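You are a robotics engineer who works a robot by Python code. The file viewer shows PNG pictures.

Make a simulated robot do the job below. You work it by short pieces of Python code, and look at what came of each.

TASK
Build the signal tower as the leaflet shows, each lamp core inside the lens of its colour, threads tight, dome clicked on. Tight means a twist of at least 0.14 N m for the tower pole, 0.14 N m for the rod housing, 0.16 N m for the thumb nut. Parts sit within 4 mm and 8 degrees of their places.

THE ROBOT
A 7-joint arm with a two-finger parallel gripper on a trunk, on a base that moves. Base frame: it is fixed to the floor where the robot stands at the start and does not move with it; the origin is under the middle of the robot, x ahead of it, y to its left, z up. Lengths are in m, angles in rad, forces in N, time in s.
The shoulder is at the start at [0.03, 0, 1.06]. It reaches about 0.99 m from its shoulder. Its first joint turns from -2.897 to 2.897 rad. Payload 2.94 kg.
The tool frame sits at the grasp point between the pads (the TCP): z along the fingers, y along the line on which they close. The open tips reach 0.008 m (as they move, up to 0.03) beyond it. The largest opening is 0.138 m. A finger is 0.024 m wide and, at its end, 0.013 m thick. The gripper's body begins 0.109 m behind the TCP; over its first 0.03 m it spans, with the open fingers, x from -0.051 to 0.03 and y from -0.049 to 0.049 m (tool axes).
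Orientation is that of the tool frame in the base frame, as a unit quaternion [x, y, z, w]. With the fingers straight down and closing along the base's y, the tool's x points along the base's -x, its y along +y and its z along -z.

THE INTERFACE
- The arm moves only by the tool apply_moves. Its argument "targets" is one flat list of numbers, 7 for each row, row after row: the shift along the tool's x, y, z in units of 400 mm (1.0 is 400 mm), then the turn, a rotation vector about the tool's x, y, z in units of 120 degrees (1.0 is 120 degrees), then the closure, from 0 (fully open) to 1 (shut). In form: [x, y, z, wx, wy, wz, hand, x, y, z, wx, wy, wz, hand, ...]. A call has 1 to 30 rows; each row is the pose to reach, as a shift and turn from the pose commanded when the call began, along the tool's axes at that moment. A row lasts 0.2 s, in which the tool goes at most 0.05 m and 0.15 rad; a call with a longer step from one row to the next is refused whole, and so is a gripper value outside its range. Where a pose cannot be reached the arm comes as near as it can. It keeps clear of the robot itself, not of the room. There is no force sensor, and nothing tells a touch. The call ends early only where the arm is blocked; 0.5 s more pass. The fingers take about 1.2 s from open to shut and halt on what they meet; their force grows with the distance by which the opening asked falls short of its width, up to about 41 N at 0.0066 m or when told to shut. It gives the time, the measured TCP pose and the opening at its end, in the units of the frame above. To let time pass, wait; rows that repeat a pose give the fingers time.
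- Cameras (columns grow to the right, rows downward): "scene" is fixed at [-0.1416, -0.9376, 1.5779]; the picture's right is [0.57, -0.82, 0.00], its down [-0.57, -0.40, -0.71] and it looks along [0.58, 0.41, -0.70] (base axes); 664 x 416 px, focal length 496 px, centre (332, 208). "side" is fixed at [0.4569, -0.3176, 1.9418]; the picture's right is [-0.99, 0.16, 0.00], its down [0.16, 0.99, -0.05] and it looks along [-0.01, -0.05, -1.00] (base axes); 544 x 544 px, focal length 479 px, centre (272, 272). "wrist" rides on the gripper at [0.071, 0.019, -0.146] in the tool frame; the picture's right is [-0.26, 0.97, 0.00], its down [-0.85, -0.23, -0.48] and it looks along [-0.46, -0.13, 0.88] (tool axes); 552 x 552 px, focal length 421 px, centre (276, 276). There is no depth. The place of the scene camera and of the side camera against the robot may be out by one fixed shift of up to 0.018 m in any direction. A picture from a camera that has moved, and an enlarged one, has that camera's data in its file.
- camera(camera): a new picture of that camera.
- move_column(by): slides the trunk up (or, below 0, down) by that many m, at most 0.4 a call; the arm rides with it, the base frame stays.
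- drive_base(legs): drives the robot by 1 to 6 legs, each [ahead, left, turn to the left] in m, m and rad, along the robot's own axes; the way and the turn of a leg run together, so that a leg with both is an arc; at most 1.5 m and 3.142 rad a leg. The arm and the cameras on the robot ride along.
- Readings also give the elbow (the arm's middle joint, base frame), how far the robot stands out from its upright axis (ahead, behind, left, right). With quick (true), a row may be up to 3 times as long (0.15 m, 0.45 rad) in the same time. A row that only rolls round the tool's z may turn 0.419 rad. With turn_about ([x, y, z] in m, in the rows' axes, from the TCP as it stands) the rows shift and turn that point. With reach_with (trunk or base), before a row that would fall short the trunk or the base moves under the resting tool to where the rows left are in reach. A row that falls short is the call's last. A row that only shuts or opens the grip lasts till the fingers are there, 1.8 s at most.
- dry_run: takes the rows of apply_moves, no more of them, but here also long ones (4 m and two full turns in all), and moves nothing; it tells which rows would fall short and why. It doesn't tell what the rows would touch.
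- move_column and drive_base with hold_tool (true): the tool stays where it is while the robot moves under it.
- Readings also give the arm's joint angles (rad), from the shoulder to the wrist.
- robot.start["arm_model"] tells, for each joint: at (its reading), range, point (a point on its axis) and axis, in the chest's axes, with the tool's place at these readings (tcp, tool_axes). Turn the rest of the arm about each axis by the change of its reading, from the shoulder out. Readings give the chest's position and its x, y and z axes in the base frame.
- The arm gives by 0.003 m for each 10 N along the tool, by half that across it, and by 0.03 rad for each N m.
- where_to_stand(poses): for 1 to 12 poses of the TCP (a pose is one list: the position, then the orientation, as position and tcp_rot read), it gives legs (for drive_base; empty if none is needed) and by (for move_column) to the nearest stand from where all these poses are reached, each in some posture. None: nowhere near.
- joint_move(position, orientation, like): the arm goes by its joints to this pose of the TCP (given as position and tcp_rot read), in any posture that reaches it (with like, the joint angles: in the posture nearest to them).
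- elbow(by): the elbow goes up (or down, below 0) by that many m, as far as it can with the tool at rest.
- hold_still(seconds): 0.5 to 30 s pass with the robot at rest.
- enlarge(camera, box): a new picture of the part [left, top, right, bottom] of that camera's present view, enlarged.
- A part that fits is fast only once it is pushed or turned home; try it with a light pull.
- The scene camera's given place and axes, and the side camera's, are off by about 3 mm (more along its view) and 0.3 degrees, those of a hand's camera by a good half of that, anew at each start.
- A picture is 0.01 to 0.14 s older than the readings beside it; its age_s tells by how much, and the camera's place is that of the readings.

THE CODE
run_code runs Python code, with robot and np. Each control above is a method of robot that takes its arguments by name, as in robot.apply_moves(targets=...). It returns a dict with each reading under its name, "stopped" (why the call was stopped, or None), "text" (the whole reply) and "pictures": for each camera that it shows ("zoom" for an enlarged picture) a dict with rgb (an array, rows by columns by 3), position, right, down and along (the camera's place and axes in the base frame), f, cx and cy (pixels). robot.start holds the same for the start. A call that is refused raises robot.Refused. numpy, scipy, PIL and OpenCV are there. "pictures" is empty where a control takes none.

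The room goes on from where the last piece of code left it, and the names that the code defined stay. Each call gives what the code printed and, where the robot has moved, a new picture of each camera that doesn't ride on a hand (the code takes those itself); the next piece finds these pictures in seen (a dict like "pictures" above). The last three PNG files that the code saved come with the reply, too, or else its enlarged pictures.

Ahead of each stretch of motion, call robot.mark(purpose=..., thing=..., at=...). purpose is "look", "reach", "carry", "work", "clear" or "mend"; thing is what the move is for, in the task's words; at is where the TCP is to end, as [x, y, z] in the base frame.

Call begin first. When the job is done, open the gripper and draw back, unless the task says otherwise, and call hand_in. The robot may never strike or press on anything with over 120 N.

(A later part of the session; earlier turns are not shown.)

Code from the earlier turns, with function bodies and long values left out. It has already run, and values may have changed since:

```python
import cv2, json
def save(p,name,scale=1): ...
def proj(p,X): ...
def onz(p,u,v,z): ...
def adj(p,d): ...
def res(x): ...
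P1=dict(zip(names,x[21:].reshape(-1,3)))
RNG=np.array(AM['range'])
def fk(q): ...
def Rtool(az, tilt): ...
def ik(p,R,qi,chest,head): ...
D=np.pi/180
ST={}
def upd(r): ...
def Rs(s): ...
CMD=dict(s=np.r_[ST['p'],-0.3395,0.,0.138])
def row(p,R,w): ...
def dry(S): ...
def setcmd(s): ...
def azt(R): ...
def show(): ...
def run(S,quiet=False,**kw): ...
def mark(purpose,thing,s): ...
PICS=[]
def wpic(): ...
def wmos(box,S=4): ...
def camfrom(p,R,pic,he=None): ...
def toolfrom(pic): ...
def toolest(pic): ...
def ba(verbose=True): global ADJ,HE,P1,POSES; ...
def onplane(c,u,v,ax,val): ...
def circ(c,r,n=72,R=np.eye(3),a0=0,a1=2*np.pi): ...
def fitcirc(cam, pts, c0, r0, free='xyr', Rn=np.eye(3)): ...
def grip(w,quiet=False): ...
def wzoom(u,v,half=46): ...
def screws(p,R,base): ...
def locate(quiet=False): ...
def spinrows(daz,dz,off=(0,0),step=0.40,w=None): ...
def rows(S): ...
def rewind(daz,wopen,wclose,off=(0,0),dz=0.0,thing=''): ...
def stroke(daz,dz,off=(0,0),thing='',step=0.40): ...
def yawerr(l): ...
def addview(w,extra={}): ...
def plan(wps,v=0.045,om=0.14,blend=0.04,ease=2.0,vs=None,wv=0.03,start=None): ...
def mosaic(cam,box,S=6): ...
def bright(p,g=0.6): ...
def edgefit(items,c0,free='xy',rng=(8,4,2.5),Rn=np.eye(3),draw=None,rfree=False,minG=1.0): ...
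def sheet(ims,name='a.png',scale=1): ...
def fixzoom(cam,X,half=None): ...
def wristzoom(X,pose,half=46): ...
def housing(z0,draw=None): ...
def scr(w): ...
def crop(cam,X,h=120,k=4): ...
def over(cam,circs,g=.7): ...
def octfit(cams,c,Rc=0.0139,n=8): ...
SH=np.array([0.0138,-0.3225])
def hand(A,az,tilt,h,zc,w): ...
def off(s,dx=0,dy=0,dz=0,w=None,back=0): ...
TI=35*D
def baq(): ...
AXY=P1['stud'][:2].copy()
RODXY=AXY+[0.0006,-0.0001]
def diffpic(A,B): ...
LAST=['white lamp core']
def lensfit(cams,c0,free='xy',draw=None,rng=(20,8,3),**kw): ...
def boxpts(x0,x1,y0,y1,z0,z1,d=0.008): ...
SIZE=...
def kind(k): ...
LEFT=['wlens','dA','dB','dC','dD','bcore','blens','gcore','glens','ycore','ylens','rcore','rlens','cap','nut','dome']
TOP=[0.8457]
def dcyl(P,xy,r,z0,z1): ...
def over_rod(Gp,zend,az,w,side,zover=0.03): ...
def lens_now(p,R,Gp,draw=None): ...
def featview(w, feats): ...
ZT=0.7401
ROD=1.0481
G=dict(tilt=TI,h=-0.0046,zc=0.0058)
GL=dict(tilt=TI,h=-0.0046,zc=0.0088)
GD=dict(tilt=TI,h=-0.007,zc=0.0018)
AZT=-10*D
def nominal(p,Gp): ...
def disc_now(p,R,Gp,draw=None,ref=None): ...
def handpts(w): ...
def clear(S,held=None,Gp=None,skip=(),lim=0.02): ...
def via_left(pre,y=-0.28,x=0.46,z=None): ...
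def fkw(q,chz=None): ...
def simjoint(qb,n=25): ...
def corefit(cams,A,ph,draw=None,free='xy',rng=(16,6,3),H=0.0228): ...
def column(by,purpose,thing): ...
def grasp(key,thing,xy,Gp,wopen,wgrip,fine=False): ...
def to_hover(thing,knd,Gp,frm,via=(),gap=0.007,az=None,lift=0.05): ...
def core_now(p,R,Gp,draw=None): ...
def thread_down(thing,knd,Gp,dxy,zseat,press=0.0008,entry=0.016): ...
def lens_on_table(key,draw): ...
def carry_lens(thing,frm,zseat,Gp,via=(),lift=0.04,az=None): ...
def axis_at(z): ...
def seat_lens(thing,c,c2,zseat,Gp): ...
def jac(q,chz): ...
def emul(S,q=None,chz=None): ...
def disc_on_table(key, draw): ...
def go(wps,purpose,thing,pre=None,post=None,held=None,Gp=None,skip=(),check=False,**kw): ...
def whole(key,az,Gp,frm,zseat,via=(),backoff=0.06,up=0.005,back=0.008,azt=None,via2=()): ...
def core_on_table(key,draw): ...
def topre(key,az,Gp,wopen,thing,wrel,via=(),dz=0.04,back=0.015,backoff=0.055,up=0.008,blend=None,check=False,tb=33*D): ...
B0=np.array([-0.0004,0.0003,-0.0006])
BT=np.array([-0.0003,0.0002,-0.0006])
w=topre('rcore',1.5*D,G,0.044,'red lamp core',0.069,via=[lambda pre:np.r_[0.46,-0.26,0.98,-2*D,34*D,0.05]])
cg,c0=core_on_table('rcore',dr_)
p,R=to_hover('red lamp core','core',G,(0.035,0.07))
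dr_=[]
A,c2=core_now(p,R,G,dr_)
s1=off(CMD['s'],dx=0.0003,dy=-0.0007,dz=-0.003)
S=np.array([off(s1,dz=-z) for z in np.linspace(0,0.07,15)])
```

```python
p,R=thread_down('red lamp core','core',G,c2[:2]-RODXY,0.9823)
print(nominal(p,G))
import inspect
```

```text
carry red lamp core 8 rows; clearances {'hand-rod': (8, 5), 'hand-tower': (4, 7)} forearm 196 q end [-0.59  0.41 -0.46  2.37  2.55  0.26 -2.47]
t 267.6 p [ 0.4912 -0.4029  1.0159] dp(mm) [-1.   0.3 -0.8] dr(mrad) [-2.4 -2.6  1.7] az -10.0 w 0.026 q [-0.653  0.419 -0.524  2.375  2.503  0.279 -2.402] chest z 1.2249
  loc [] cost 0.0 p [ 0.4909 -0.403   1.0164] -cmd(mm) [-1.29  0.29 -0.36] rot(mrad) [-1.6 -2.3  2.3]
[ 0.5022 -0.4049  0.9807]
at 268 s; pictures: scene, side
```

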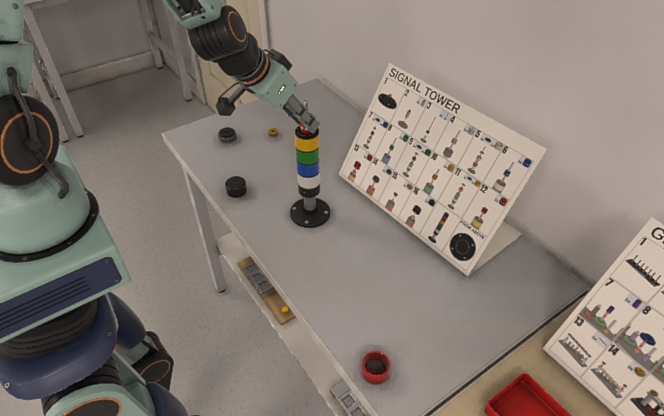

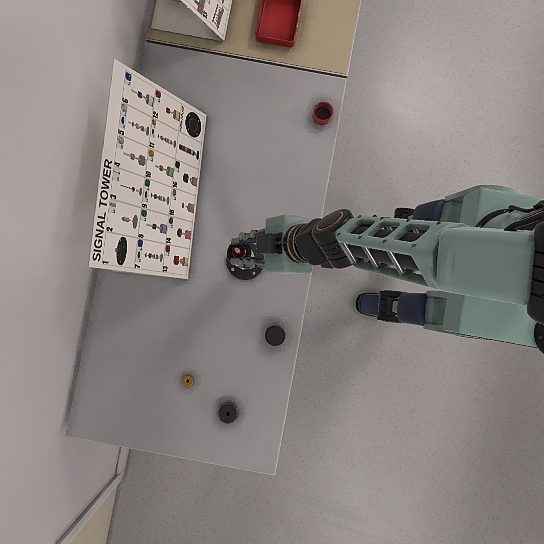

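```python
a=wristzoom(np.r_[AXY,0.99],(p,R),100);b=fixzoom('scene',np.r_[AXY,0.99])
sheet([a['rgb'],b['rgb']],scale=1.3)
print(CMD['s'],P1['rlens'],GL,G,GD,B0,BT,LAST)
```

```text
[ 0.4922 -0.4032  1.0167 -0.1745  0.6109  0.0225] [ 0.2508 -0.7412  0.77  ] {'tilt': 0.6108652381980153, 'h': -0.0046, 'zc': 0.0088} {'tilt': 0.6108652381980153, 'h': -0.0046, 'zc': 0.0058} {'tilt': 0.6108652381980153, 'h': -0.007, 'zc': 0.0018} [-0.0004  0.0003 -0.0006] [-0.0003  0.0002 -0.0006] ['red lamp core']
at 268 s; pictures: a.png
```

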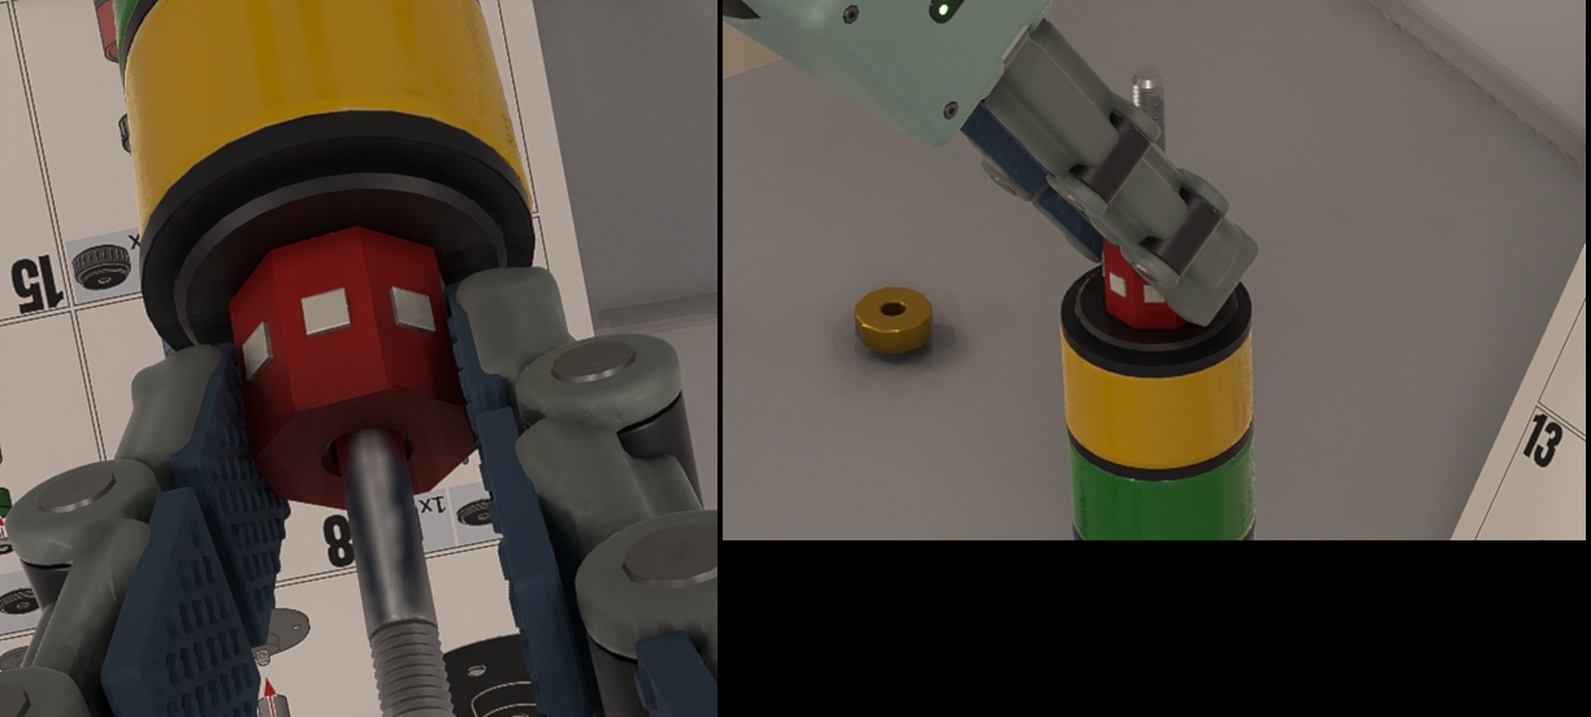

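```python
print(RNG)
def pathof(key,az,Gp,wopen,wrel,via=(),dz=0.04,back=0.015,backoff=0.055,up=0.008,tb=33*D):
    g=hand(np.r_[P1[key][:2],ZT],az,w=wopen,**Gp);g[:3]-=B0;pre=off(g,dz=dz,back=back)
    s0=off(CMD['s'],w=wrel);a=off(s0,dz=up,back=backoff);a[4]=tb
    wps=[a]+list(via)+[pre]
    kw=dict(vs=[0.03]+[0.045]*(len(wps)-2)+[0.035 if via else 0.045],blend=[0.02]+[0.08]*len(via))
    S=plan(wps,start=s0,**kw);return np.vstack([S,plan([g],start=pre,v=0.02)]),g
for az in (-35,-45,-60):
  for via in ([],[np.array([0.41,-0.56,0.99,-25*D,TI,0.06])]):
    S,g=pathof('rlens',az*D,GL,0.068,0.042,via=via)
    E=emul(S);Q=np.array([e[0] for e in E])
    wc=np.array([s[:3]-0.272*Rs(s)[:,2] for s in S]);dd=np.linalg.norm(wc-np.r_[SH,1.225],axis=1)
    print(az,len(via),len(S),'wc',dd.min().round(3),dd.max().round(3),'maxdq',np.abs(np.diff(Q,axis=0)).max(0).round(2),'qend',Q[-1].round(2),clear(S,skip=['rlens']),dry(S)[:120])
```

```text
[[-2.8623  2.8623]
 [-1.4661  2.0595]
 [-2.5656  2.5656]
 [ 0.0349  2.5656]
 [-2.8623  2.8623]
 [-2.0071  2.0071]
 [-3.002   3.002 ]]
-35 0 19 wc 0.254 0.405 maxdq [0.11 0.11 0.05 0.08 0.02 0.14 0.04] qend [ 0.27  1.33 -0.64  2.13  2.47  1.11 -2.53] {'hand-rod': (10, 0), 'hand-tower': (4, 0), 'hand-table': (9, 18)} would fall short: row 5, 6, 7, 8, 9, 10, 11 (row 5: joint 4 at its end (1 is at the shoulder); short by 0.044 m and 0.05
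-35 1 22 wc 0.283 0.405 maxdq [0.1  0.08 0.04 0.06 0.04 0.09 0.03] qend [ 0.29  1.31 -0.62  2.13  2.47  1.09 -2.56] {'hand-rod': (10, 0), 'hand-tower': (4, 0), 'hand-table': (9, 21)} every row is in reach
-45 0 19 wc 0.253 0.393 maxdq [0.11 0.11 0.05 0.07 0.03 0.13 0.04] qend [ 0.19  1.32 -0.63  2.17  2.63  1.04 -2.43] {'hand-rod': (10, 0), 'hand-tower': (4, 0), 'hand-table': (9, 18)} would fall short: row 5, 6, 7, 8, 9, 10, 11 (row 5: joint 4 at its end (1 is at the shoulder); short by 0.044 m and 0.07
-45 1 22 wc 0.283 0.393 maxdq [0.1  0.08 0.04 0.06 0.04 0.08 0.03] qend [ 0.21  1.31 -0.6   2.17  2.63  1.03 -2.46] {'hand-rod': (10, 0), 'hand-tower': (4, 0), 'hand-table': (9, 21)} every row is in reach
-60 0 19 wc 0.253 0.385 maxdq [0.09 0.11 0.06 0.07 0.05 0.11 0.04] qend [ 0.07  1.31 -0.6   2.19  2.84  0.89 -2.25] {'hand-rod': (10, 0), 'hand-tower': (4, 0), 'hand-table': (9, 18)} would fall short: row 5, 6, 7, 8, 9, 10, 11 (row 5: joint 4 at its end (1 is at the shoulder); short by 0.041 m and 0.08
-60 1 21 wc 0.283 0.385 maxdq [0.1  0.09 0.04 0.06 0.05 0.07 0.03] qend [ 0.09  1.3  -0.58  2.19  2.85  0.88 -2.29] {'hand-rod': (10, 0), 'hand-tower': (4, 0), 'hand-table': (9, 20)} every row is in reach
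at 268 s; pictures: scene, side
```

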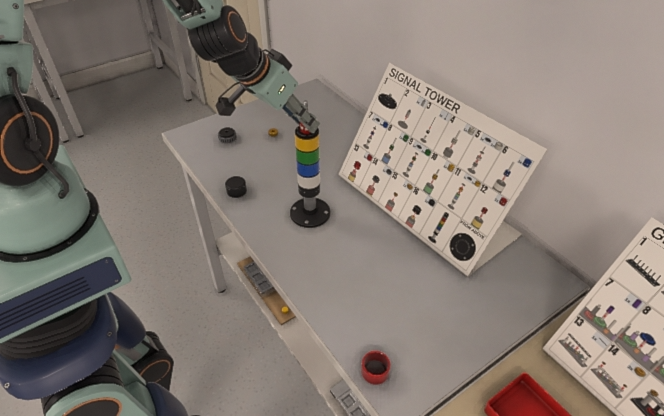

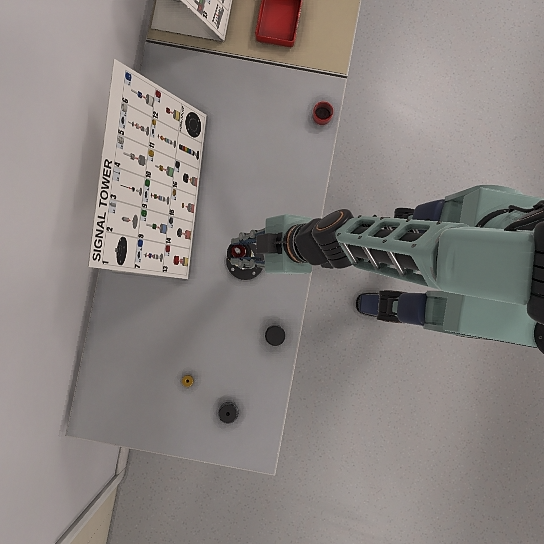

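```python
w=topre('rlens',-35*D,GL,0.068,'red lens',0.042,via=[np.array([0.41,-0.56,0.99,-22*D,TI,0.06])])
dr_=[];cg,c0=lens_on_table('rlens',dr_);sheet([w['rgb'],dr_[0],fixzoom('scene',np.r_[AXY,0.995])['rgb']])
```

```text
reach red lens 18 rows; clearances {'hand-rod': (10, 0), 'hand-tower': (4, 0)} forearm 196 q end [ 0.29  1.21 -0.66  2.23  2.4   1.1  -2.57]
t 272.2 p [ 0.2298 -0.7246  0.8182] dp(mm) [ 0.3  1.8 -1.1] dr(mrad) [-3.3 -1.1  5.2] az -35.0 w 0.0675 q [ 0.253  1.241 -0.688  2.229  2.419  1.136 -2.55 ] chest z 1.2256
  loc [] cost 0.0 p [ 0.2289 -0.7246  0.8185] -cmd(mm) [-0.66  1.74 -0.84] rot(mrad) [-3.6 -1.5  4. ]
   rlens [ 0.2526 -0.7416  0.7401] {'n': 58, 'inl': 35, 'med': 0.76, 'dr': 0.0} map [ 0.2508 -0.7412  0.7401]
at 272 s; pictures: scene, side, a.png
```

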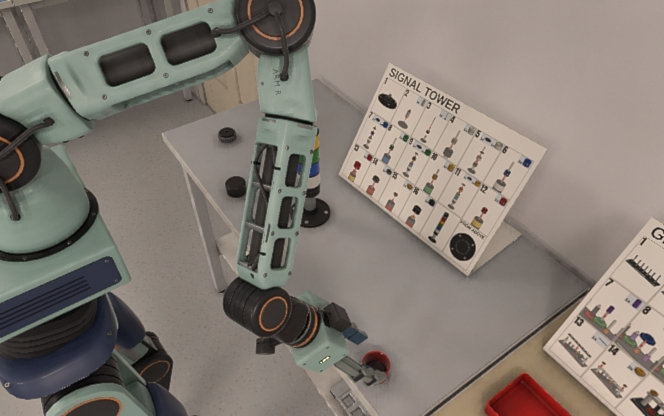

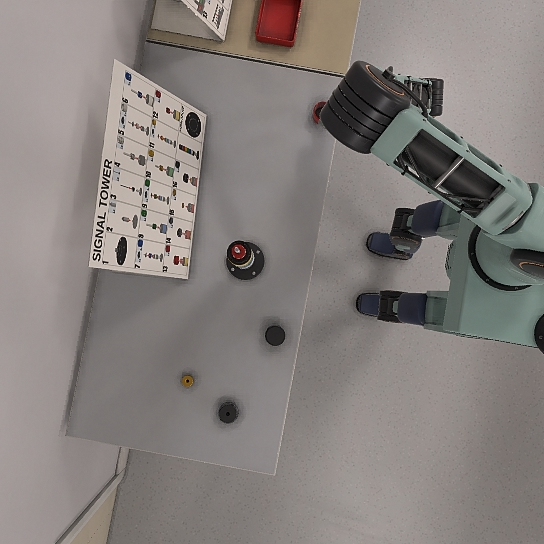

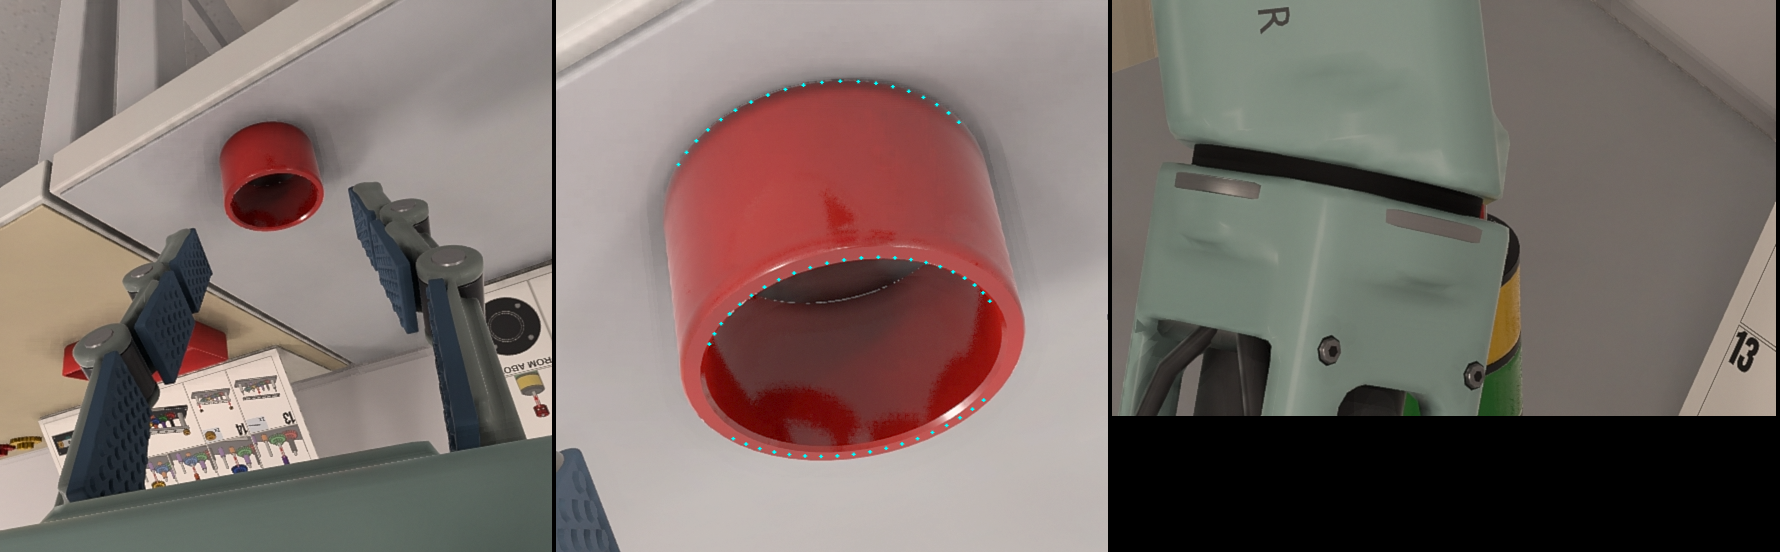

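```python
grasp('rlens','red lens',cg[:2],GL,0.064,0.0465)
SEAT=0.979
def lens_path(frm,zseat,Gp,via=(),lift=0.04,az=AZT):
    top=hand(np.r_[AXY,ROD+0.035],az,w=CMD['s'][5],**Gp);end=hand(np.r_[AXY,zseat+0.006],az,w=CMD['s'][5],**Gp);end[:3]-=B0
    first=[off(CMD['s'],dz=lift)] if lift else []
    wps=first+list(via)+[off(top,dx=frm[0],dy=frm[1],dz=0.003),top,off(top,dz=-0.042)];vs=[0.035]*len(first)+[0.045]*(len(via)+1)+[0.03,0.025];bl=[0.03]*len(first)+[0.08]*len(via)+[0.05,0.02]
    wps+=[end];vs+=[0.015];bl+=[0.01]
    return plan(wps,vs=vs,blend=bl)
for via in ([],[np.array([0.40,-0.61,0.99,-22*D,TI,0.0465])]):
    S=lens_path((-0.005,-0.09),SEAT,GL,via);E=emul(S);Q=np.array([e[0] for e in E])
    wc=np.array([s[:3]-0.272*Rs(s)[:,2] for s in S]);dd=np.linalg.norm(wc-np.r_[SH,1.225],axis=1)
    print(len(via),len(S),'wc',dd.min().round(3),'maxdq',np.abs(np.diff(Q,axis=0)).max(0).round(2),'qend',Q[-1].round(2),clear(S,'lens',GL),dry(S)[:120])
save(PICS[-1]['rgb'],'a.png') if False else None
sheet([PICS[-1]['rgb']])
```

```text
reach red lens 6 rows; clearances {'hand-table': (9, 4)} forearm 283 q end [ 0.27  1.33 -0.64  2.12  2.47  1.1  -2.53]
t 274.1 p [ 0.2435 -0.7361  0.778 ] dp(mm) [-0.4  0.7 -1.6] dr(mrad) [-5.3 -3.1  2.4] az -35.0 w 0.0502 q [ 0.278  1.323 -0.627  2.119  2.475  1.094 -2.55 ] chest z 1.2246
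0 22 wc 0.312 maxdq [0.57 0.12 0.61 0.07 0.4  0.13 0.41] qend [ 0.38  0.41  0.61  2.37  0.81 -0.29 -0.9 ] {'hand-tower': (11, 21), 'hand-table': (12, 0)} every row is in reach
1 22 wc 0.329 maxdq [0.61 0.12 0.65 0.06 0.38 0.14 0.4 ] qend [ 0.4   0.42  0.64  2.37  0.83 -0.29 -0.93] {'hand-tower': (11, 21), 'hand-table': (12, 0)} every row is in reach
at 274 s; pictures: scene, side, a.png
```

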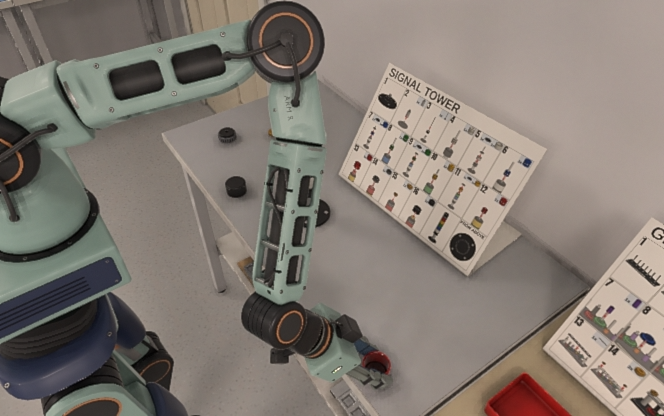

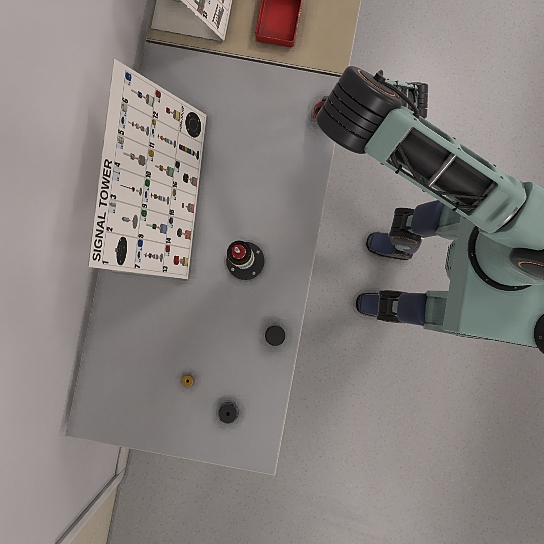

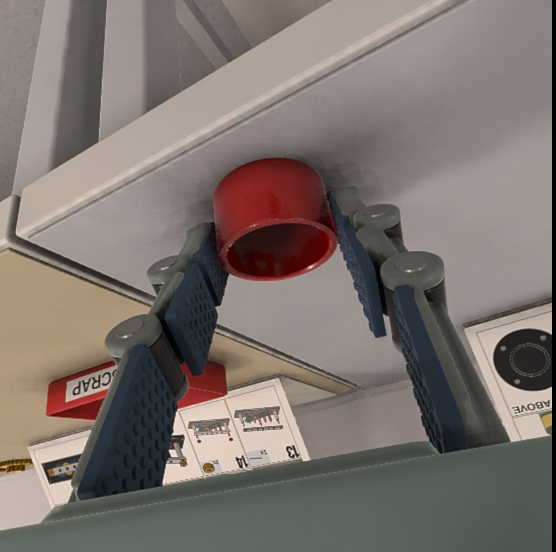

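```python
def lens_wps(frm,zseat,Gp,via=(),lift=0.04,az=AZT,h=0.035):
    top=hand(np.r_[AXY,ROD+h],az,w=CMD['s'][5],**Gp);end=hand(np.r_[AXY,zseat+0.006],az,w=CMD['s'][5],**Gp);end[:3]-=B0
    first=[off(CMD['s'],dz=lift)] if lift else []
    wps=first+list(via)+[off(top,dx=frm[0],dy=frm[1],dz=0.003),top,off(top,dz=-h-0.007)];vs=[0.035]*len(first)+[0.045]*(len(via)+1)+[0.03,0.022];bl=[0.03]*len(first)+[0.08]*len(via)+[0.04,0.012]
    wps+=[end];vs+=[0.015];bl+=[0.01]
    return wps,dict(vs=vs,blend=bl)
for h in (0.035,0.02,0.015):
  for frm in ((-0.005,-0.09),(0.02,-0.085)):
    wps,kw=lens_wps(frm,SEAT,GL,h=h);S=plan(wps,**kw);E=emul(S);Q=np.array([e[0] for e in E])
    print(h,frm,len(S),'maxdq',np.abs(np.diff(Q,axis=0)).max(0).round(2),'qend',Q[-1].round(2),clear(S,'lens',GL,lim=0.03))
    if h==0.02 and frm[0]<0:print(np.c_[S[:,:3].round(3),Q.round(2)])
```

```text
0.035 (-0.005, -0.09) 22 maxdq [0.58 0.13 0.62 0.07 0.37 0.13 0.38] qend [ 0.39  0.41  0.62  2.37  0.81 -0.29 -0.9 ] {'hand-rod': (22, 21), 'hand-tower': (11, 21), 'hand-table': (12, 0)}
0.035 (0.02, -0.085) 23 maxdq [0.82 0.13 0.9  0.07 0.39 0.23 0.41] qend [ 0.61  0.5   0.87  2.37  1.   -0.39 -1.15] {'hand-rod': (22, 22), 'hand-tower': (11, 22), 'hand-table': (12, 0)}
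0.02 (-0.005, -0.09) 22 maxdq [0.49 0.12 0.53 0.07 1.31 0.12 1.32] qend [-0.36  0.35 -0.21  2.38  2.86  0.2  -2.82] {'hand-rod': (22, 21), 'hand-tower': (11, 21), 'hand-table': (11, 0), 'part-rod': (20, 15)}
[[ 0.244 -0.737  0.788  0.27   1.3   -0.64   2.14   2.45   1.09  -2.54 ]
 [ 0.245 -0.735  0.811  0.26   1.23  -0.67   2.18   2.41   1.08  -2.52 ]
 [ 0.262 -0.719  0.841  0.2    1.14  -0.69   2.25   2.37   1.05  -2.51 ]
 [ 0.285 -0.695  0.869  0.11   1.04  -0.7    2.31   2.35   1.01  -2.51 ]
 [ 0.308 -0.672  0.896  0.03   0.94  -0.72   2.36   2.31   0.95  -2.49 ]
 [ 0.331 -0.649  0.924 -0.06   0.83  -0.74   2.4    2.27   0.88  -2.46 ]
 [ 0.354 -0.625  0.952 -0.15   0.72  -0.75   2.42   2.22   0.79  -2.42 ]
 [ 0.378 -0.602  0.98  -0.23   0.6   -0.76   2.43   2.16   0.68  -2.35 ]
 [ 0.401 -0.578  1.008 -0.3    0.49  -0.75   2.42   2.07   0.56  -2.27 ]
 [ 0.424 -0.555  1.035 -0.36   0.38  -0.71   2.39   1.94   0.44  -2.14 ]
 [ 0.447 -0.531  1.063 -0.38   0.29  -0.65   2.35   1.74   0.34  -1.92 ]
 [ 0.47  -0.508  1.09  -0.43   0.23  -0.61   2.3    1.42   0.28  -1.59 ]
 [ 0.483 -0.482  1.105 -0.52   0.2   -0.62   2.28   1.21   0.25  -1.34 ]
 [ 0.488 -0.454  1.108 -0.62   0.17  -0.64   2.3    1.11   0.21  -1.19 ]
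 [ 0.49  -0.426  1.107 -0.73   0.16  -0.67   2.32   1.02   0.16  -1.03 ]
 [ 0.491 -0.404  1.102 -0.8    0.17  -0.66   2.33   1.01   0.12  -0.97 ]
 [ 0.491 -0.402  1.082 -0.3    0.18  -0.14   2.35   1.55   0.02  -1.53 ]
 [ 0.491 -0.402  1.067 -0.27   0.23  -0.1    2.36   2.86   0.05  -2.85 ]
 [ 0.491 -0.402  1.052 -0.31   0.27  -0.15   2.37   2.86   0.1   -2.84 ]
 [ 0.491 -0.402  1.038 -0.34   0.31  -0.18   2.37   2.86   0.15  -2.83 ]
 [ 0.491 -0.402  1.028 -0.36   0.34  -0.2    2.37   2.86   0.18  -2.83 ]
 [ 0.491 -0.403  1.024 -0.36   0.35  -0.21   2.38   2.86   0.2   -2.82 ]]
0.02 (0.02, -0.085) 22 maxdq [0.46 0.11 0.49 0.07 0.55 0.12 0.56] qend [ 0.27  0.38  0.49  2.37  0.69 -0.25 -0.76] {'hand-rod': (22, 21), 'hand-tower': (11, 21), 'hand-table': (12, 0), 'part-rod': (20, 15)}
0.015 (-0.005, -0.09) 21 maxdq [0.26 0.12 0.3  0.07 0.63 0.12 0.61] qend [-0.79  0.43 -0.68  2.38  2.31  0.3  -2.18] {'hand-rod': (22, 20), 'hand-tower': (11, 20), 'hand-table': (12, 0), 'part-rod': (16, 14)}
0.015 (0.02, -0.085) 22 maxdq [0.43 0.11 0.47 0.06 1.29 0.11 1.31] qend [-0.36  0.35 -0.21  2.38  2.86  0.2  -2.82] {'hand-rod': (22, 21), 'hand-tower': (11, 21), 'hand-table': (11, 0), 'part-rod': (15, 15)}
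at 274 s; pictures: none, as the robot has not moved
```

```python
def hold_at(A,az,Gp,tilt,w):
    """state whose held part's foot centre is at A, with the hand at another tilt"""
    s=hand(np.zeros(3),az,w=w,**Gp);loc=Rs(s).T@(-s[:3]);s2=s.copy();s2[4]=tilt;s2[:3]=np.array(A)-Rs(s2)@loc;return s2
def lens_wps(frm,zseat,Gp,via=(),lift=0.04,az=AZT,h=0.035,tt=TI):
    w_=CMD['s'][5]
    top=hold_at(np.r_[AXY,ROD+h],az,Gp,tt,w_);end=hand(np.r_[AXY,zseat+0.006],az,w=w_,**Gp);end[:3]-=B0
    mid=hold_at(np.r_[AXY,ROD-0.007],az,Gp,(tt+TI)/2,w_)
    first=[off(CMD['s'],dz=lift)] if lift else []
    wps=first+list(via)+[off(top,dx=frm[0],dy=frm[1],dz=0.003),top,mid,end];vs=[0.035]*len(first)+[0.045]*(len(via)+1)+[0.03,0.022,0.015];bl=[0.03]*len(first)+[0.08]*len(via)+[0.04,0.012,0.01]
    return wps,dict(vs=vs,blend=bl)
for h in (0.024,0.02):
  for tt in (35,38,41,44):
    wps,kw=lens_wps((-0.005,-0.09),SEAT,GL,h=h,tt=tt*D);S=plan(wps,**kw);E=emul(S);Q=np.array([e[0] for e in E])
    print(h,tt,len(S),'maxdq',np.abs(np.diff(Q,axis=0)).max(0).round(2),'max j4',Q[:,3].max().round(2),'qend',Q[-1].round(2),clear(S,'lens',GL,lim=0.03),dry(S)[:40])
```

```text
0.024 35 22 maxdq [0.49 0.12 0.52 0.07 0.68 0.12 0.65] max j4 2.43 qend [ 0.2   0.37  0.41  2.37  0.6  -0.23 -0.65] {'hand-rod': (22, 21), 'hand-tower': (11, 21), 'hand-table': (12, 0), 'part-rod': (23, 15)} every row is in reach
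0.024 38 22 maxdq [0.09 0.12 0.07 0.07 0.29 0.12 0.27] max j4 2.45 qend [-0.8   0.43 -0.69  2.38  2.29  0.3  -2.16] {'hand-rod': (22, 21), 'hand-tower': (11, 21), 'hand-table': (12, 0), 'part-rod': (23, 15)} every row is in reach
0.024 41 22 maxdq [0.14 0.12 0.08 0.07 0.25 0.12 0.18] max j4 2.47 qend [-0.72  0.41 -0.6   2.38  2.38  0.27 -2.27] {'hand-rod': (22, 21), 'hand-tower': (11, 21), 'hand-table': (12, 0), 'part-rod': (22, 15)} every row is in reach
0.024 44 22 maxdq [0.14 0.11 0.12 0.07 0.23 0.11 0.16] max j4 2.49 qend [-0.65  0.39 -0.52  2.38  2.46  0.25 -2.37] {'hand-rod': (22, 21), 'hand-tower': (11, 21), 'hand-table': (11, 0), 'part-rod': (17, 16)} every row is in reach
0.02 35 22 maxdq [0.49 0.12 0.53 0.07 1.31 0.12 1.32] max j4 2.43 qend [-0.36  0.35 -0.21  2.38  2.86  0.2  -2.82] {'hand-rod': (22, 21), 'hand-tower': (11, 21), 'hand-table': (11, 0), 'part-rod': (20, 15)} every row is in reach
0.02 38 22 maxdq [0.09 0.11 0.08 0.07 0.23 0.12 0.23] max j4 2.45 qend [-0.83  0.44 -0.73  2.38  2.27  0.31 -2.13] {'hand-rod': (22, 21), 'hand-tower': (11, 21), 'hand-table': (11, 0), 'part-rod': (19, 15)} every row is in reach
0.02 41 21 maxdq [0.17 0.12 0.08 0.07 0.24 0.12 0.17] max j4 2.47 qend [-0.71  0.41 -0.59  2.38  2.39  0.27 -2.28] {'hand-rod': (22, 20), 'hand-tower': (11, 20), 'hand-table': (12, 0), 'part-rod': (19, 14)} every row is in reach
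0.02 44 21 maxdq [0.15 0.12 0.09 0.07 0.22 0.11 0.14] max j4 2.49 qend [-0.65  0.39 -0.52  2.38  2.46  0.25 -2.36] {'hand-rod': (22, 20), 'hand-tower': (11, 20), 'hand-table': (12, 0), 'part-rod': (17, 15)} every row is in reach
at 274 s; pictures: scene, side
```

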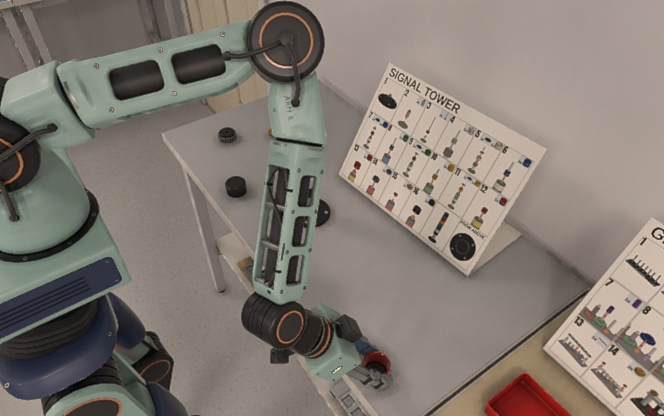

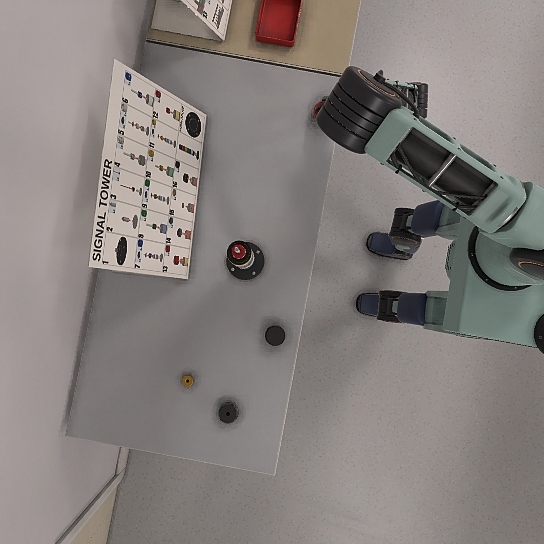

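```python
wps,kw=lens_wps((-0.005,-0.09),SEAT,GL,h=0.024,tt=40*D)
go(wps,"carry",'red lens',held='lens',Gp=GL,**kw)
p,R=locate();dr_=[];c,c2=lens_now(p,R,GL,dr_);sheet(dr_+[fixzoom('scene',np.r_[AXY,0.995])['rgb']]);print(axis_at(c[2]+0.03)-AXY)
```

```text
carry red lens 22 rows; clearances {'hand-tower': (11, 21), 'hand-table': (12, 0)} forearm 202 q end [-0.76  0.42 -0.64  2.38  2.34  0.28 -2.22]
t 278.8 p [ 0.4901 -0.3998  1.0232] dp(mm) [-1.4  2.7 -1. ] dr(mrad) [-0.7 -5.3  2.2] az -10.0 w 0.0502 q [-0.785  0.429 -0.667  2.381  2.351  0.302 -2.224] chest z 1.2246
  loc [] cost 0.0 p [ 0.4897 -0.4009  1.023 ] -cmd(mm) [-1.73  1.64 -1.2 ] rot(mrad) [-0.4 -4.3  1.3]
  lens by wrist [ -4.28   1.78 985.91] {'n': 91, 'inl': 85, 'med': 0.26, 'dr': 0.0} overhead [-2.51  1.29] {'n': 125, 'inl': 103, 'med': 0.7, 'dr': 0.0} nominal [ -1.33   1.34 984.4 ]
[ 0.0005 -0.0001]
at 279 s; pictures: scene, side, a.png
```

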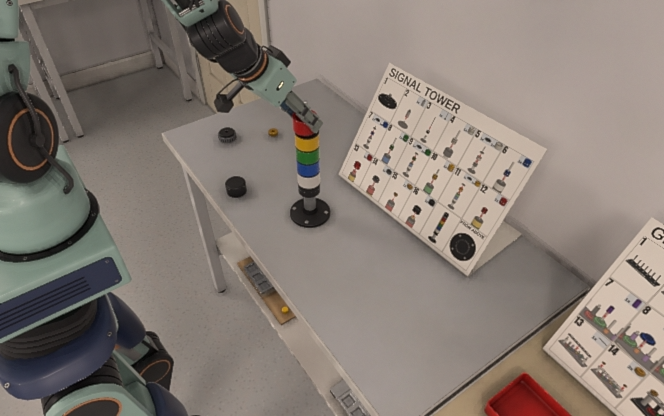

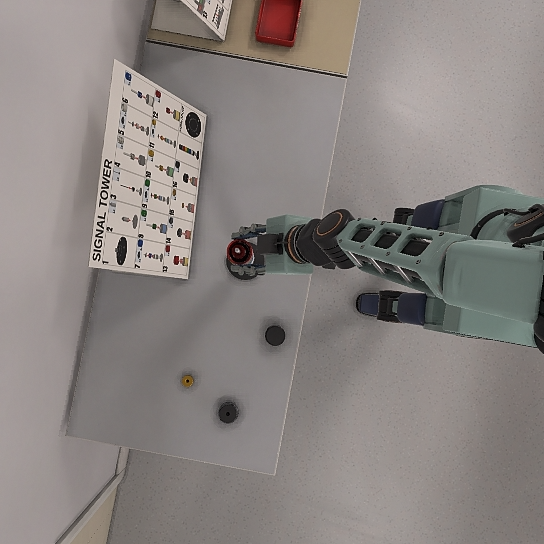

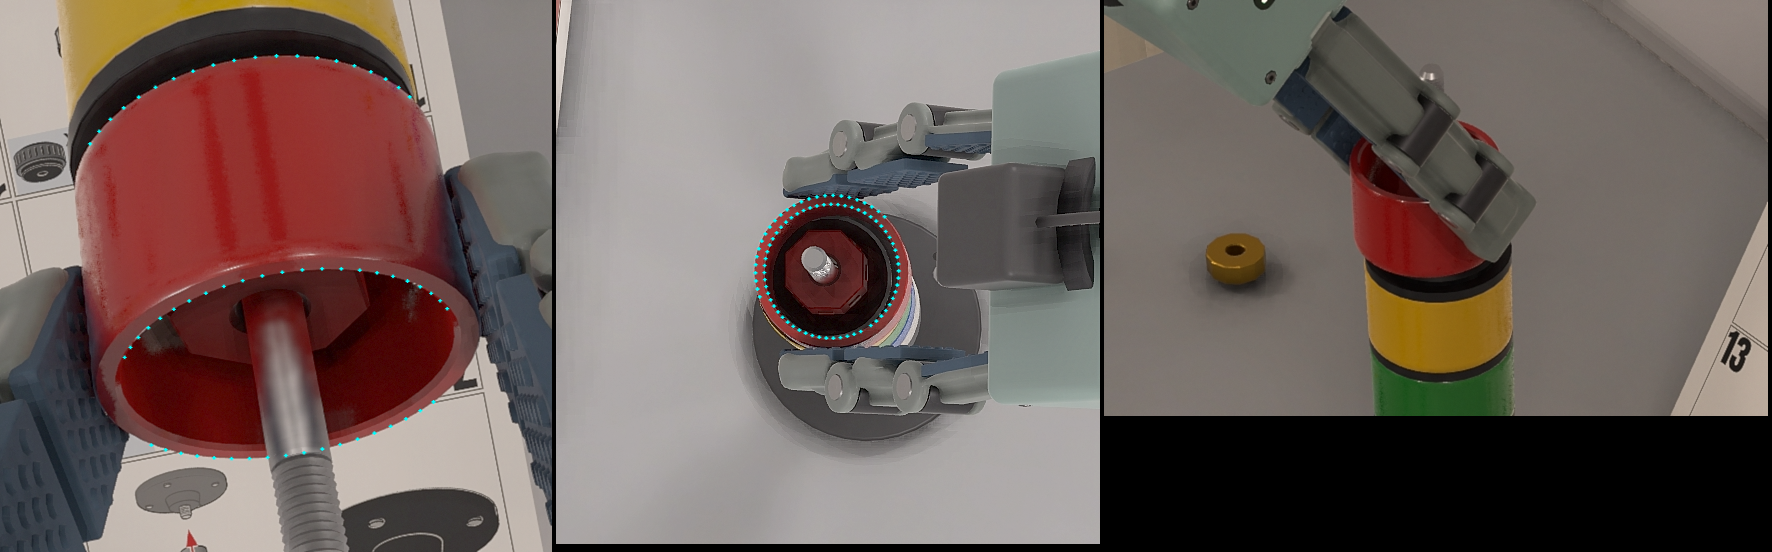

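```python
c=seat_lens('red lens',c,c2,SEAT,GL)
```

```text
carry red lens 4 rows; clearances {'hand-tower': (3, 3)} forearm 194 q end [-0.76  0.46 -0.66  2.37  2.34  0.31 -2.21]
t 279.8 p [ 0.4939 -0.4043  1.0169] dp(mm) [-0.6 -0.4  0.6] dr(mrad) [-0.9 -7.2  2.3] az -10.0 w 0.0502 q [-0.782  0.466 -0.672  2.37   2.365  0.33  -2.225] chest z 1.2247
  loc [] cost 0.0 p [ 0.4934 -0.4038  1.0161] -cmd(mm) [-1.09  0.09 -0.26] rot(mrad) [-1.  -6.8  1.4]
  lens by wrist [ -0.46  -1.19 978.92] {'n': 86, 'inl': 81, 'med': 0.3, 'dr': 0.0} overhead [ 1.23 -1.13] {'n': 128, 'inl': 99, 'med': 0.53, 'dr': 0.0} nominal [  2.32  -1.58 977.44]
at 280 s; pictures: scene, side, a.png
```

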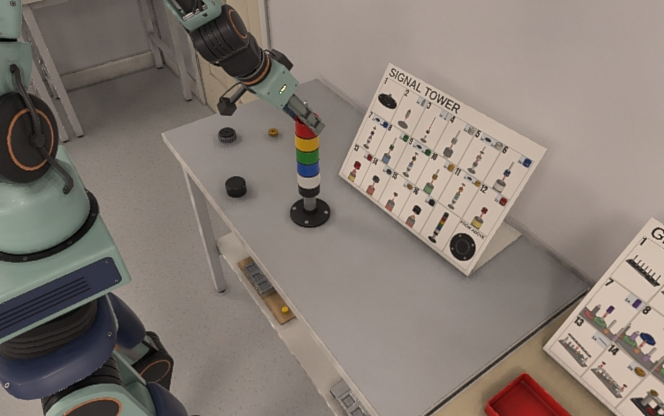

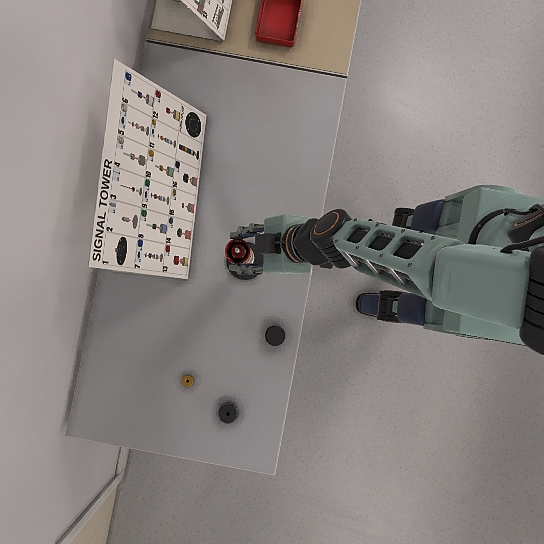

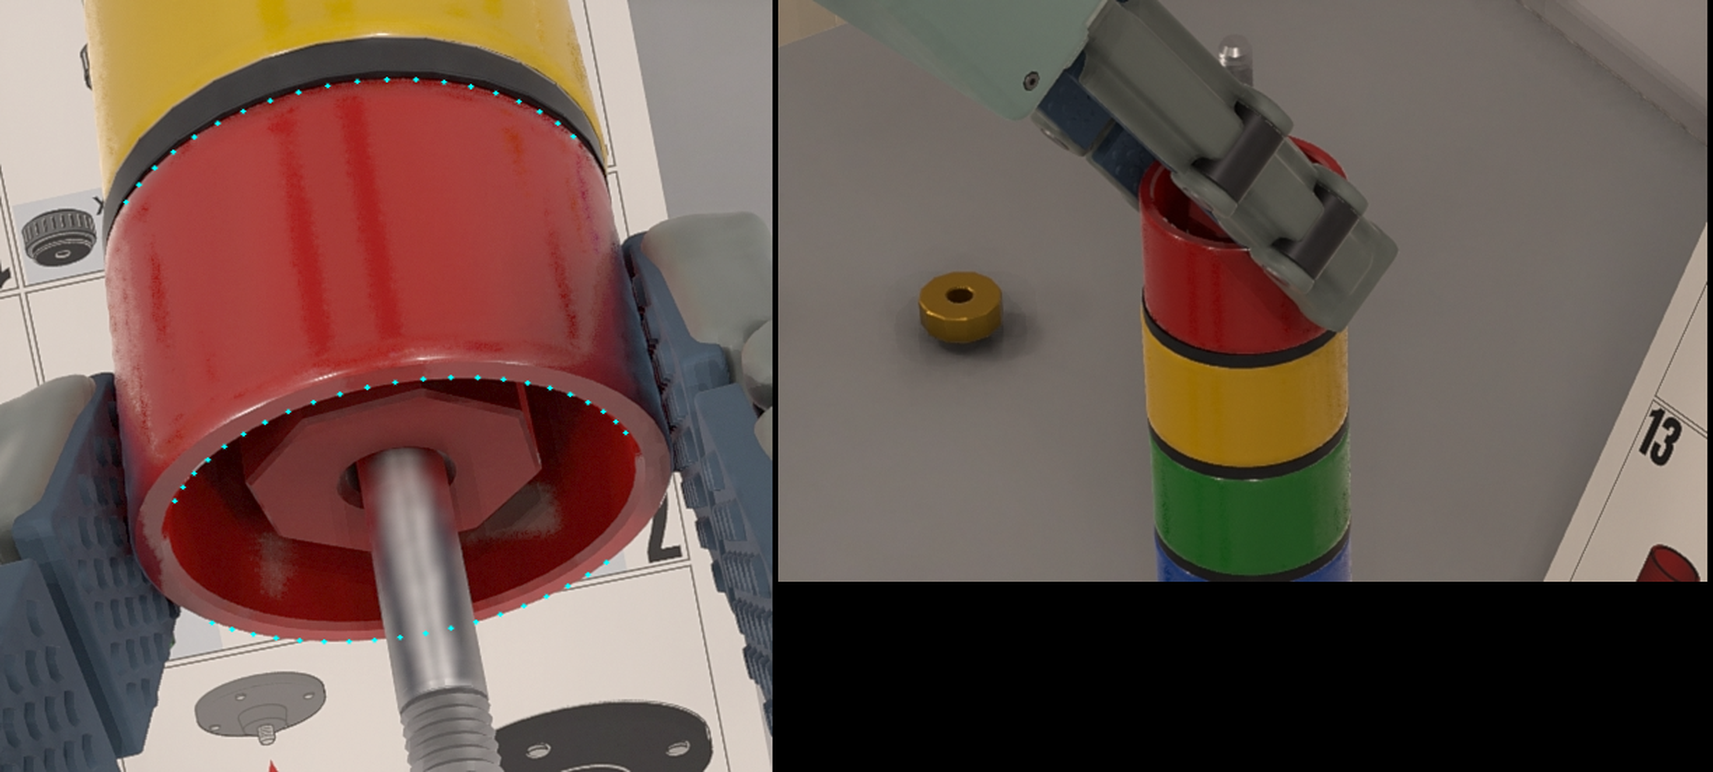

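```python
TOP[0]=1.009
print({k:P1[k] for k in LEFT},SIZE)
zs=[fixzoom('scene',np.r_[P1[k][:2],ZT+0.012]) for k in ('cap','nut','dome')]
ims=[]
for z,k in zip(zs,('cap','nut','dome')):
    u,v=proj(z,np.r_[P1[k][:2],ZT+0.012]);u,v=int(u),int(v)
    im=z['rgb'][max(v-90,0):v+90,max(u-90,0):u+90];ims.append(cv2.resize(np.clip((im/255.)**0.55*255,0,255).astype(np.uint8),None,fx=3,fy=3,interpolation=cv2.INTER_CUBIC))
sheet(ims)
```

```text
{'cap': array([ 0.6017, -0.0409,  0.7646]), 'nut': array([ 0.689 , -0.1336,  0.7542]), 'dome': array([ 0.4578, -0.2105,  0.7707])} {'core': (0.014, 0.023), 'lens': (0.025, 0.03), 'disc': (0.025, 0.01), 'cap': (0.025, 0.026), 'nut': (0.014, 0.014), 'dome': (0.025, 0.031)}
at 280 s; pictures: a.png
```

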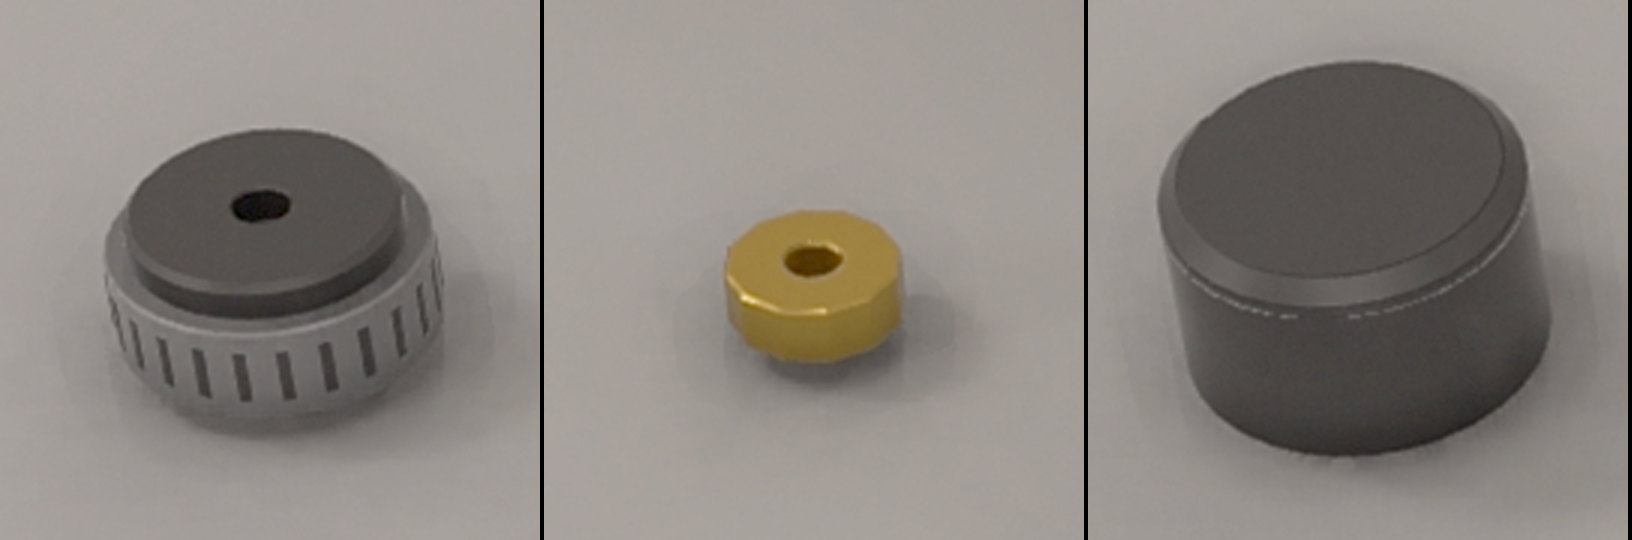

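```python
GC=dict(tilt=TI,h=-0.007,zc=0.005)
for az in (0,12,25,38):
  for via in ([],[np.array([0.47,-0.30,0.99,az/3*D-6*D,TI,0.068])]):
    S,g=pathof('cap',az*D,GC,0.068,0.067,via=via)
    E=emul(S);Q=np.array([e[0] for e in E])
    wc=np.array([s[:3]-0.272*Rs(s)[:,2] for s in S]);dd=np.linalg.norm(wc-np.r_[SH,1.225],axis=1)
    print(az,len(via),len(S),'wc',dd.min().round(3),dd.max().round(3),'maxdq',np.abs(np.diff(Q,axis=0)).max(0).round(2),'qend',Q[-1].round(2),clear(S,skip=['cap'],lim=0.03),dry(S)[:60])
```

```text
0 0 19 wc 0.289 0.556 maxdq [0.1  0.1  0.04 0.13 0.12 0.06 0.07] qend [-1.31  1.33 -0.53  1.55  2.86  0.1  -1.92] {'hand-rod': (22, 0), 'hand-tower': (1, 0), 'hand-table': (5, 18)} every row is in reach
0 1 21 wc 0.288 0.556 maxdq [0.12 0.09 0.04 0.11 0.14 0.05 0.06] qend [-1.31  1.33 -0.53  1.55  2.86  0.1  -1.92] {'hand-rod': (22, 0), 'hand-tower': (1, 0), 'hand-table': (5, 20)} every row is in reach
12 0 19 wc 0.29 0.543 maxdq [0.08 0.1  0.04 0.12 0.1  0.05 0.04] qend [-1.2   1.28 -0.44  1.61  2.85  0.25 -2.2 ] {'hand-rod': (21, 4), 'hand-tower': (0, 4), 'hand-table': (5, 18)} every row is in reach
12 1 21 wc 0.289 0.543 maxdq [0.1  0.08 0.04 0.1  0.1  0.05 0.05] qend [-1.2   1.28 -0.43  1.61  2.86  0.25 -2.21] {'hand-rod': (22, 0), 'hand-tower': (1, 0), 'hand-table': (5, 20)} every row is in reach
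25 0 19 wc 0.29 0.537 maxdq [0.07 0.1  0.04 0.11 0.07 0.06 0.04] qend [-1.08  1.26 -0.38  1.63  2.61  0.38 -2.28] {'hand-rod': (19, 4), 'hand-tower': (-2, 4), 'hand-table': (5, 18)} every row is in reach
25 1 21 wc 0.289 0.537 maxdq [0.08 0.08 0.04 0.1  0.07 0.06 0.04] qend [-1.08  1.26 -0.38  1.63  2.62  0.38 -2.29] {'hand-rod': (22, 0), 'hand-tower': (1, 0), 'hand-table': (5, 20)} every row is in reach
38 0 19 wc 0.29 0.542 maxdq [0.05 0.1  0.04 0.12 0.06 0.07 0.04] qend [-0.97  1.25 -0.34  1.61  2.34  0.48 -2.33] {'hand-rod': (17, 4), 'hand-tower': (-4, 4), 'hand-table': (5, 18)} every row is in reach
38 1 21 wc 0.289 0.542 maxdq [0.05 0.08 0.04 0.1  0.04 0.07 0.04] qend [-0.97  1.25 -0.33  1.61  2.34  0.48 -2.33] {'hand-rod': (21, 4), 'hand-tower': (0, 4), 'hand-table': (5, 20)} every row is in reach
at 280 s; pictures: scene, side
```

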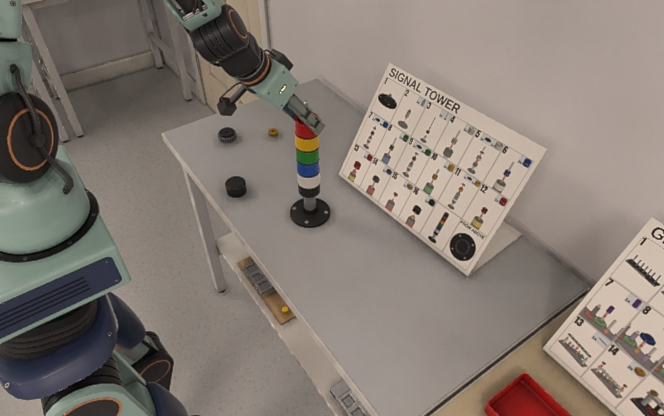

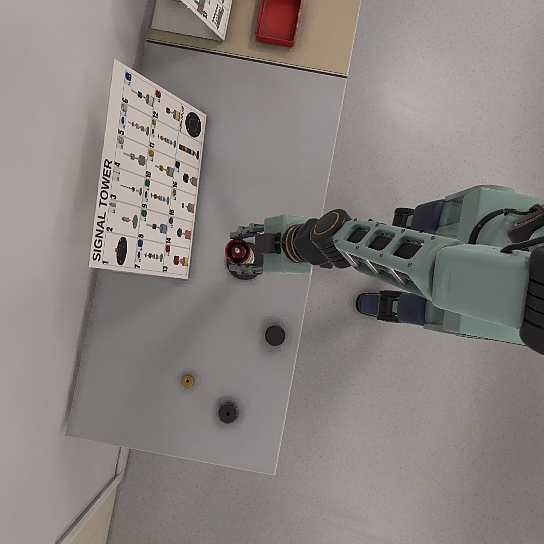

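```python
def clear_from(s0,S,**k):
    keep=CMD['s'].copy();CMD['s']=np.array(s0)
    try:return clear(S,**k)
    finally:CMD['s']=keep
for up,bo in ((0.03,0.055),(0.04,0.05),(0.045,0.055)):
  for via in ([],[np.array([0.46,-0.31,1.02,0,TI,0.068])]):
    S,g=pathof('cap',22*D,GC,0.068,0.067,via=via,up=up,backoff=bo,tb=35*D)
    E=emul(S);Q=np.array([e[0] for e in E])
    wc=np.array([s[:3]-0.272*Rs(s)[:,2] for s in S]);dd=np.linalg.norm(wc-np.r_[SH,1.225],axis=1)
    print(up,bo,len(via),len(S),'wc',dd.min().round(3),dd.max().round(3),'maxdq',np.abs(np.diff(Q,axis=0)).max(0).round(2),'qend',Q[-1].round(2),clear_from(S[2],S[3:],skip=['cap'],lim=0.03),dry(S)[:60])
```

```text
0.03 0.055 0 19 wc 0.286 0.538 maxdq [0.08 0.11 0.07 0.12 0.07 0.06 0.06] qend [-1.11  1.26 -0.39  1.63  2.67  0.36 -2.27] {'hand-rod': (19, 1), 'hand-tower': (-2, 1), 'hand-table': (5, 15)} every row is in reach
0.03 0.055 1 22 wc 0.282 0.538 maxdq [0.08 0.09 0.07 0.09 0.05 0.04 0.06] qend [-1.11  1.26 -0.39  1.63  2.67  0.36 -2.27] {'hand-rod': (26, 1), 'hand-tower': (5, 1), 'hand-table': (5, 18)} every row is in reach
0.04 0.05 0 19 wc 0.291 0.538 maxdq [0.08 0.12 0.05 0.12 0.08 0.07 0.05] qend [-1.11  1.26 -0.4   1.63  2.67  0.36 -2.26] {'hand-rod': (16, 1), 'hand-tower': (-5, 1), 'hand-table': (5, 15)} every row is in reach
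0.04 0.05 1 22 wc 0.286 0.538 maxdq [0.09 0.1  0.05 0.09 0.06 0.06 0.05] qend [-1.11  1.26 -0.39  1.63  2.67  0.36 -2.27] {'hand-rod': (24, 1), 'hand-tower': (7, 1), 'hand-table': (5, 18)} every row is in reach
0.045 0.055 0 20 wc 0.285 0.538 maxdq [0.09 0.12 0.05 0.11 0.07 0.08 0.05] qend [-1.11  1.26 -0.4   1.63  2.67  0.36 -2.26] {'hand-rod': (19, 1), 'hand-tower': (1, 2), 'hand-table': (5, 16)} every row is in reach
0.045 0.055 1 22 wc 0.283 0.538 maxdq [0.09 0.11 0.05 0.1  0.06 0.07 0.06] qend [-1.11  1.26 -0.39  1.63  2.67  0.36 -2.27] {'hand-rod': (25, 1), 'hand-tower': (9, 1), 'hand-table': (5, 18)} every row is in reach
at 280 s; pictures: scene, side
```

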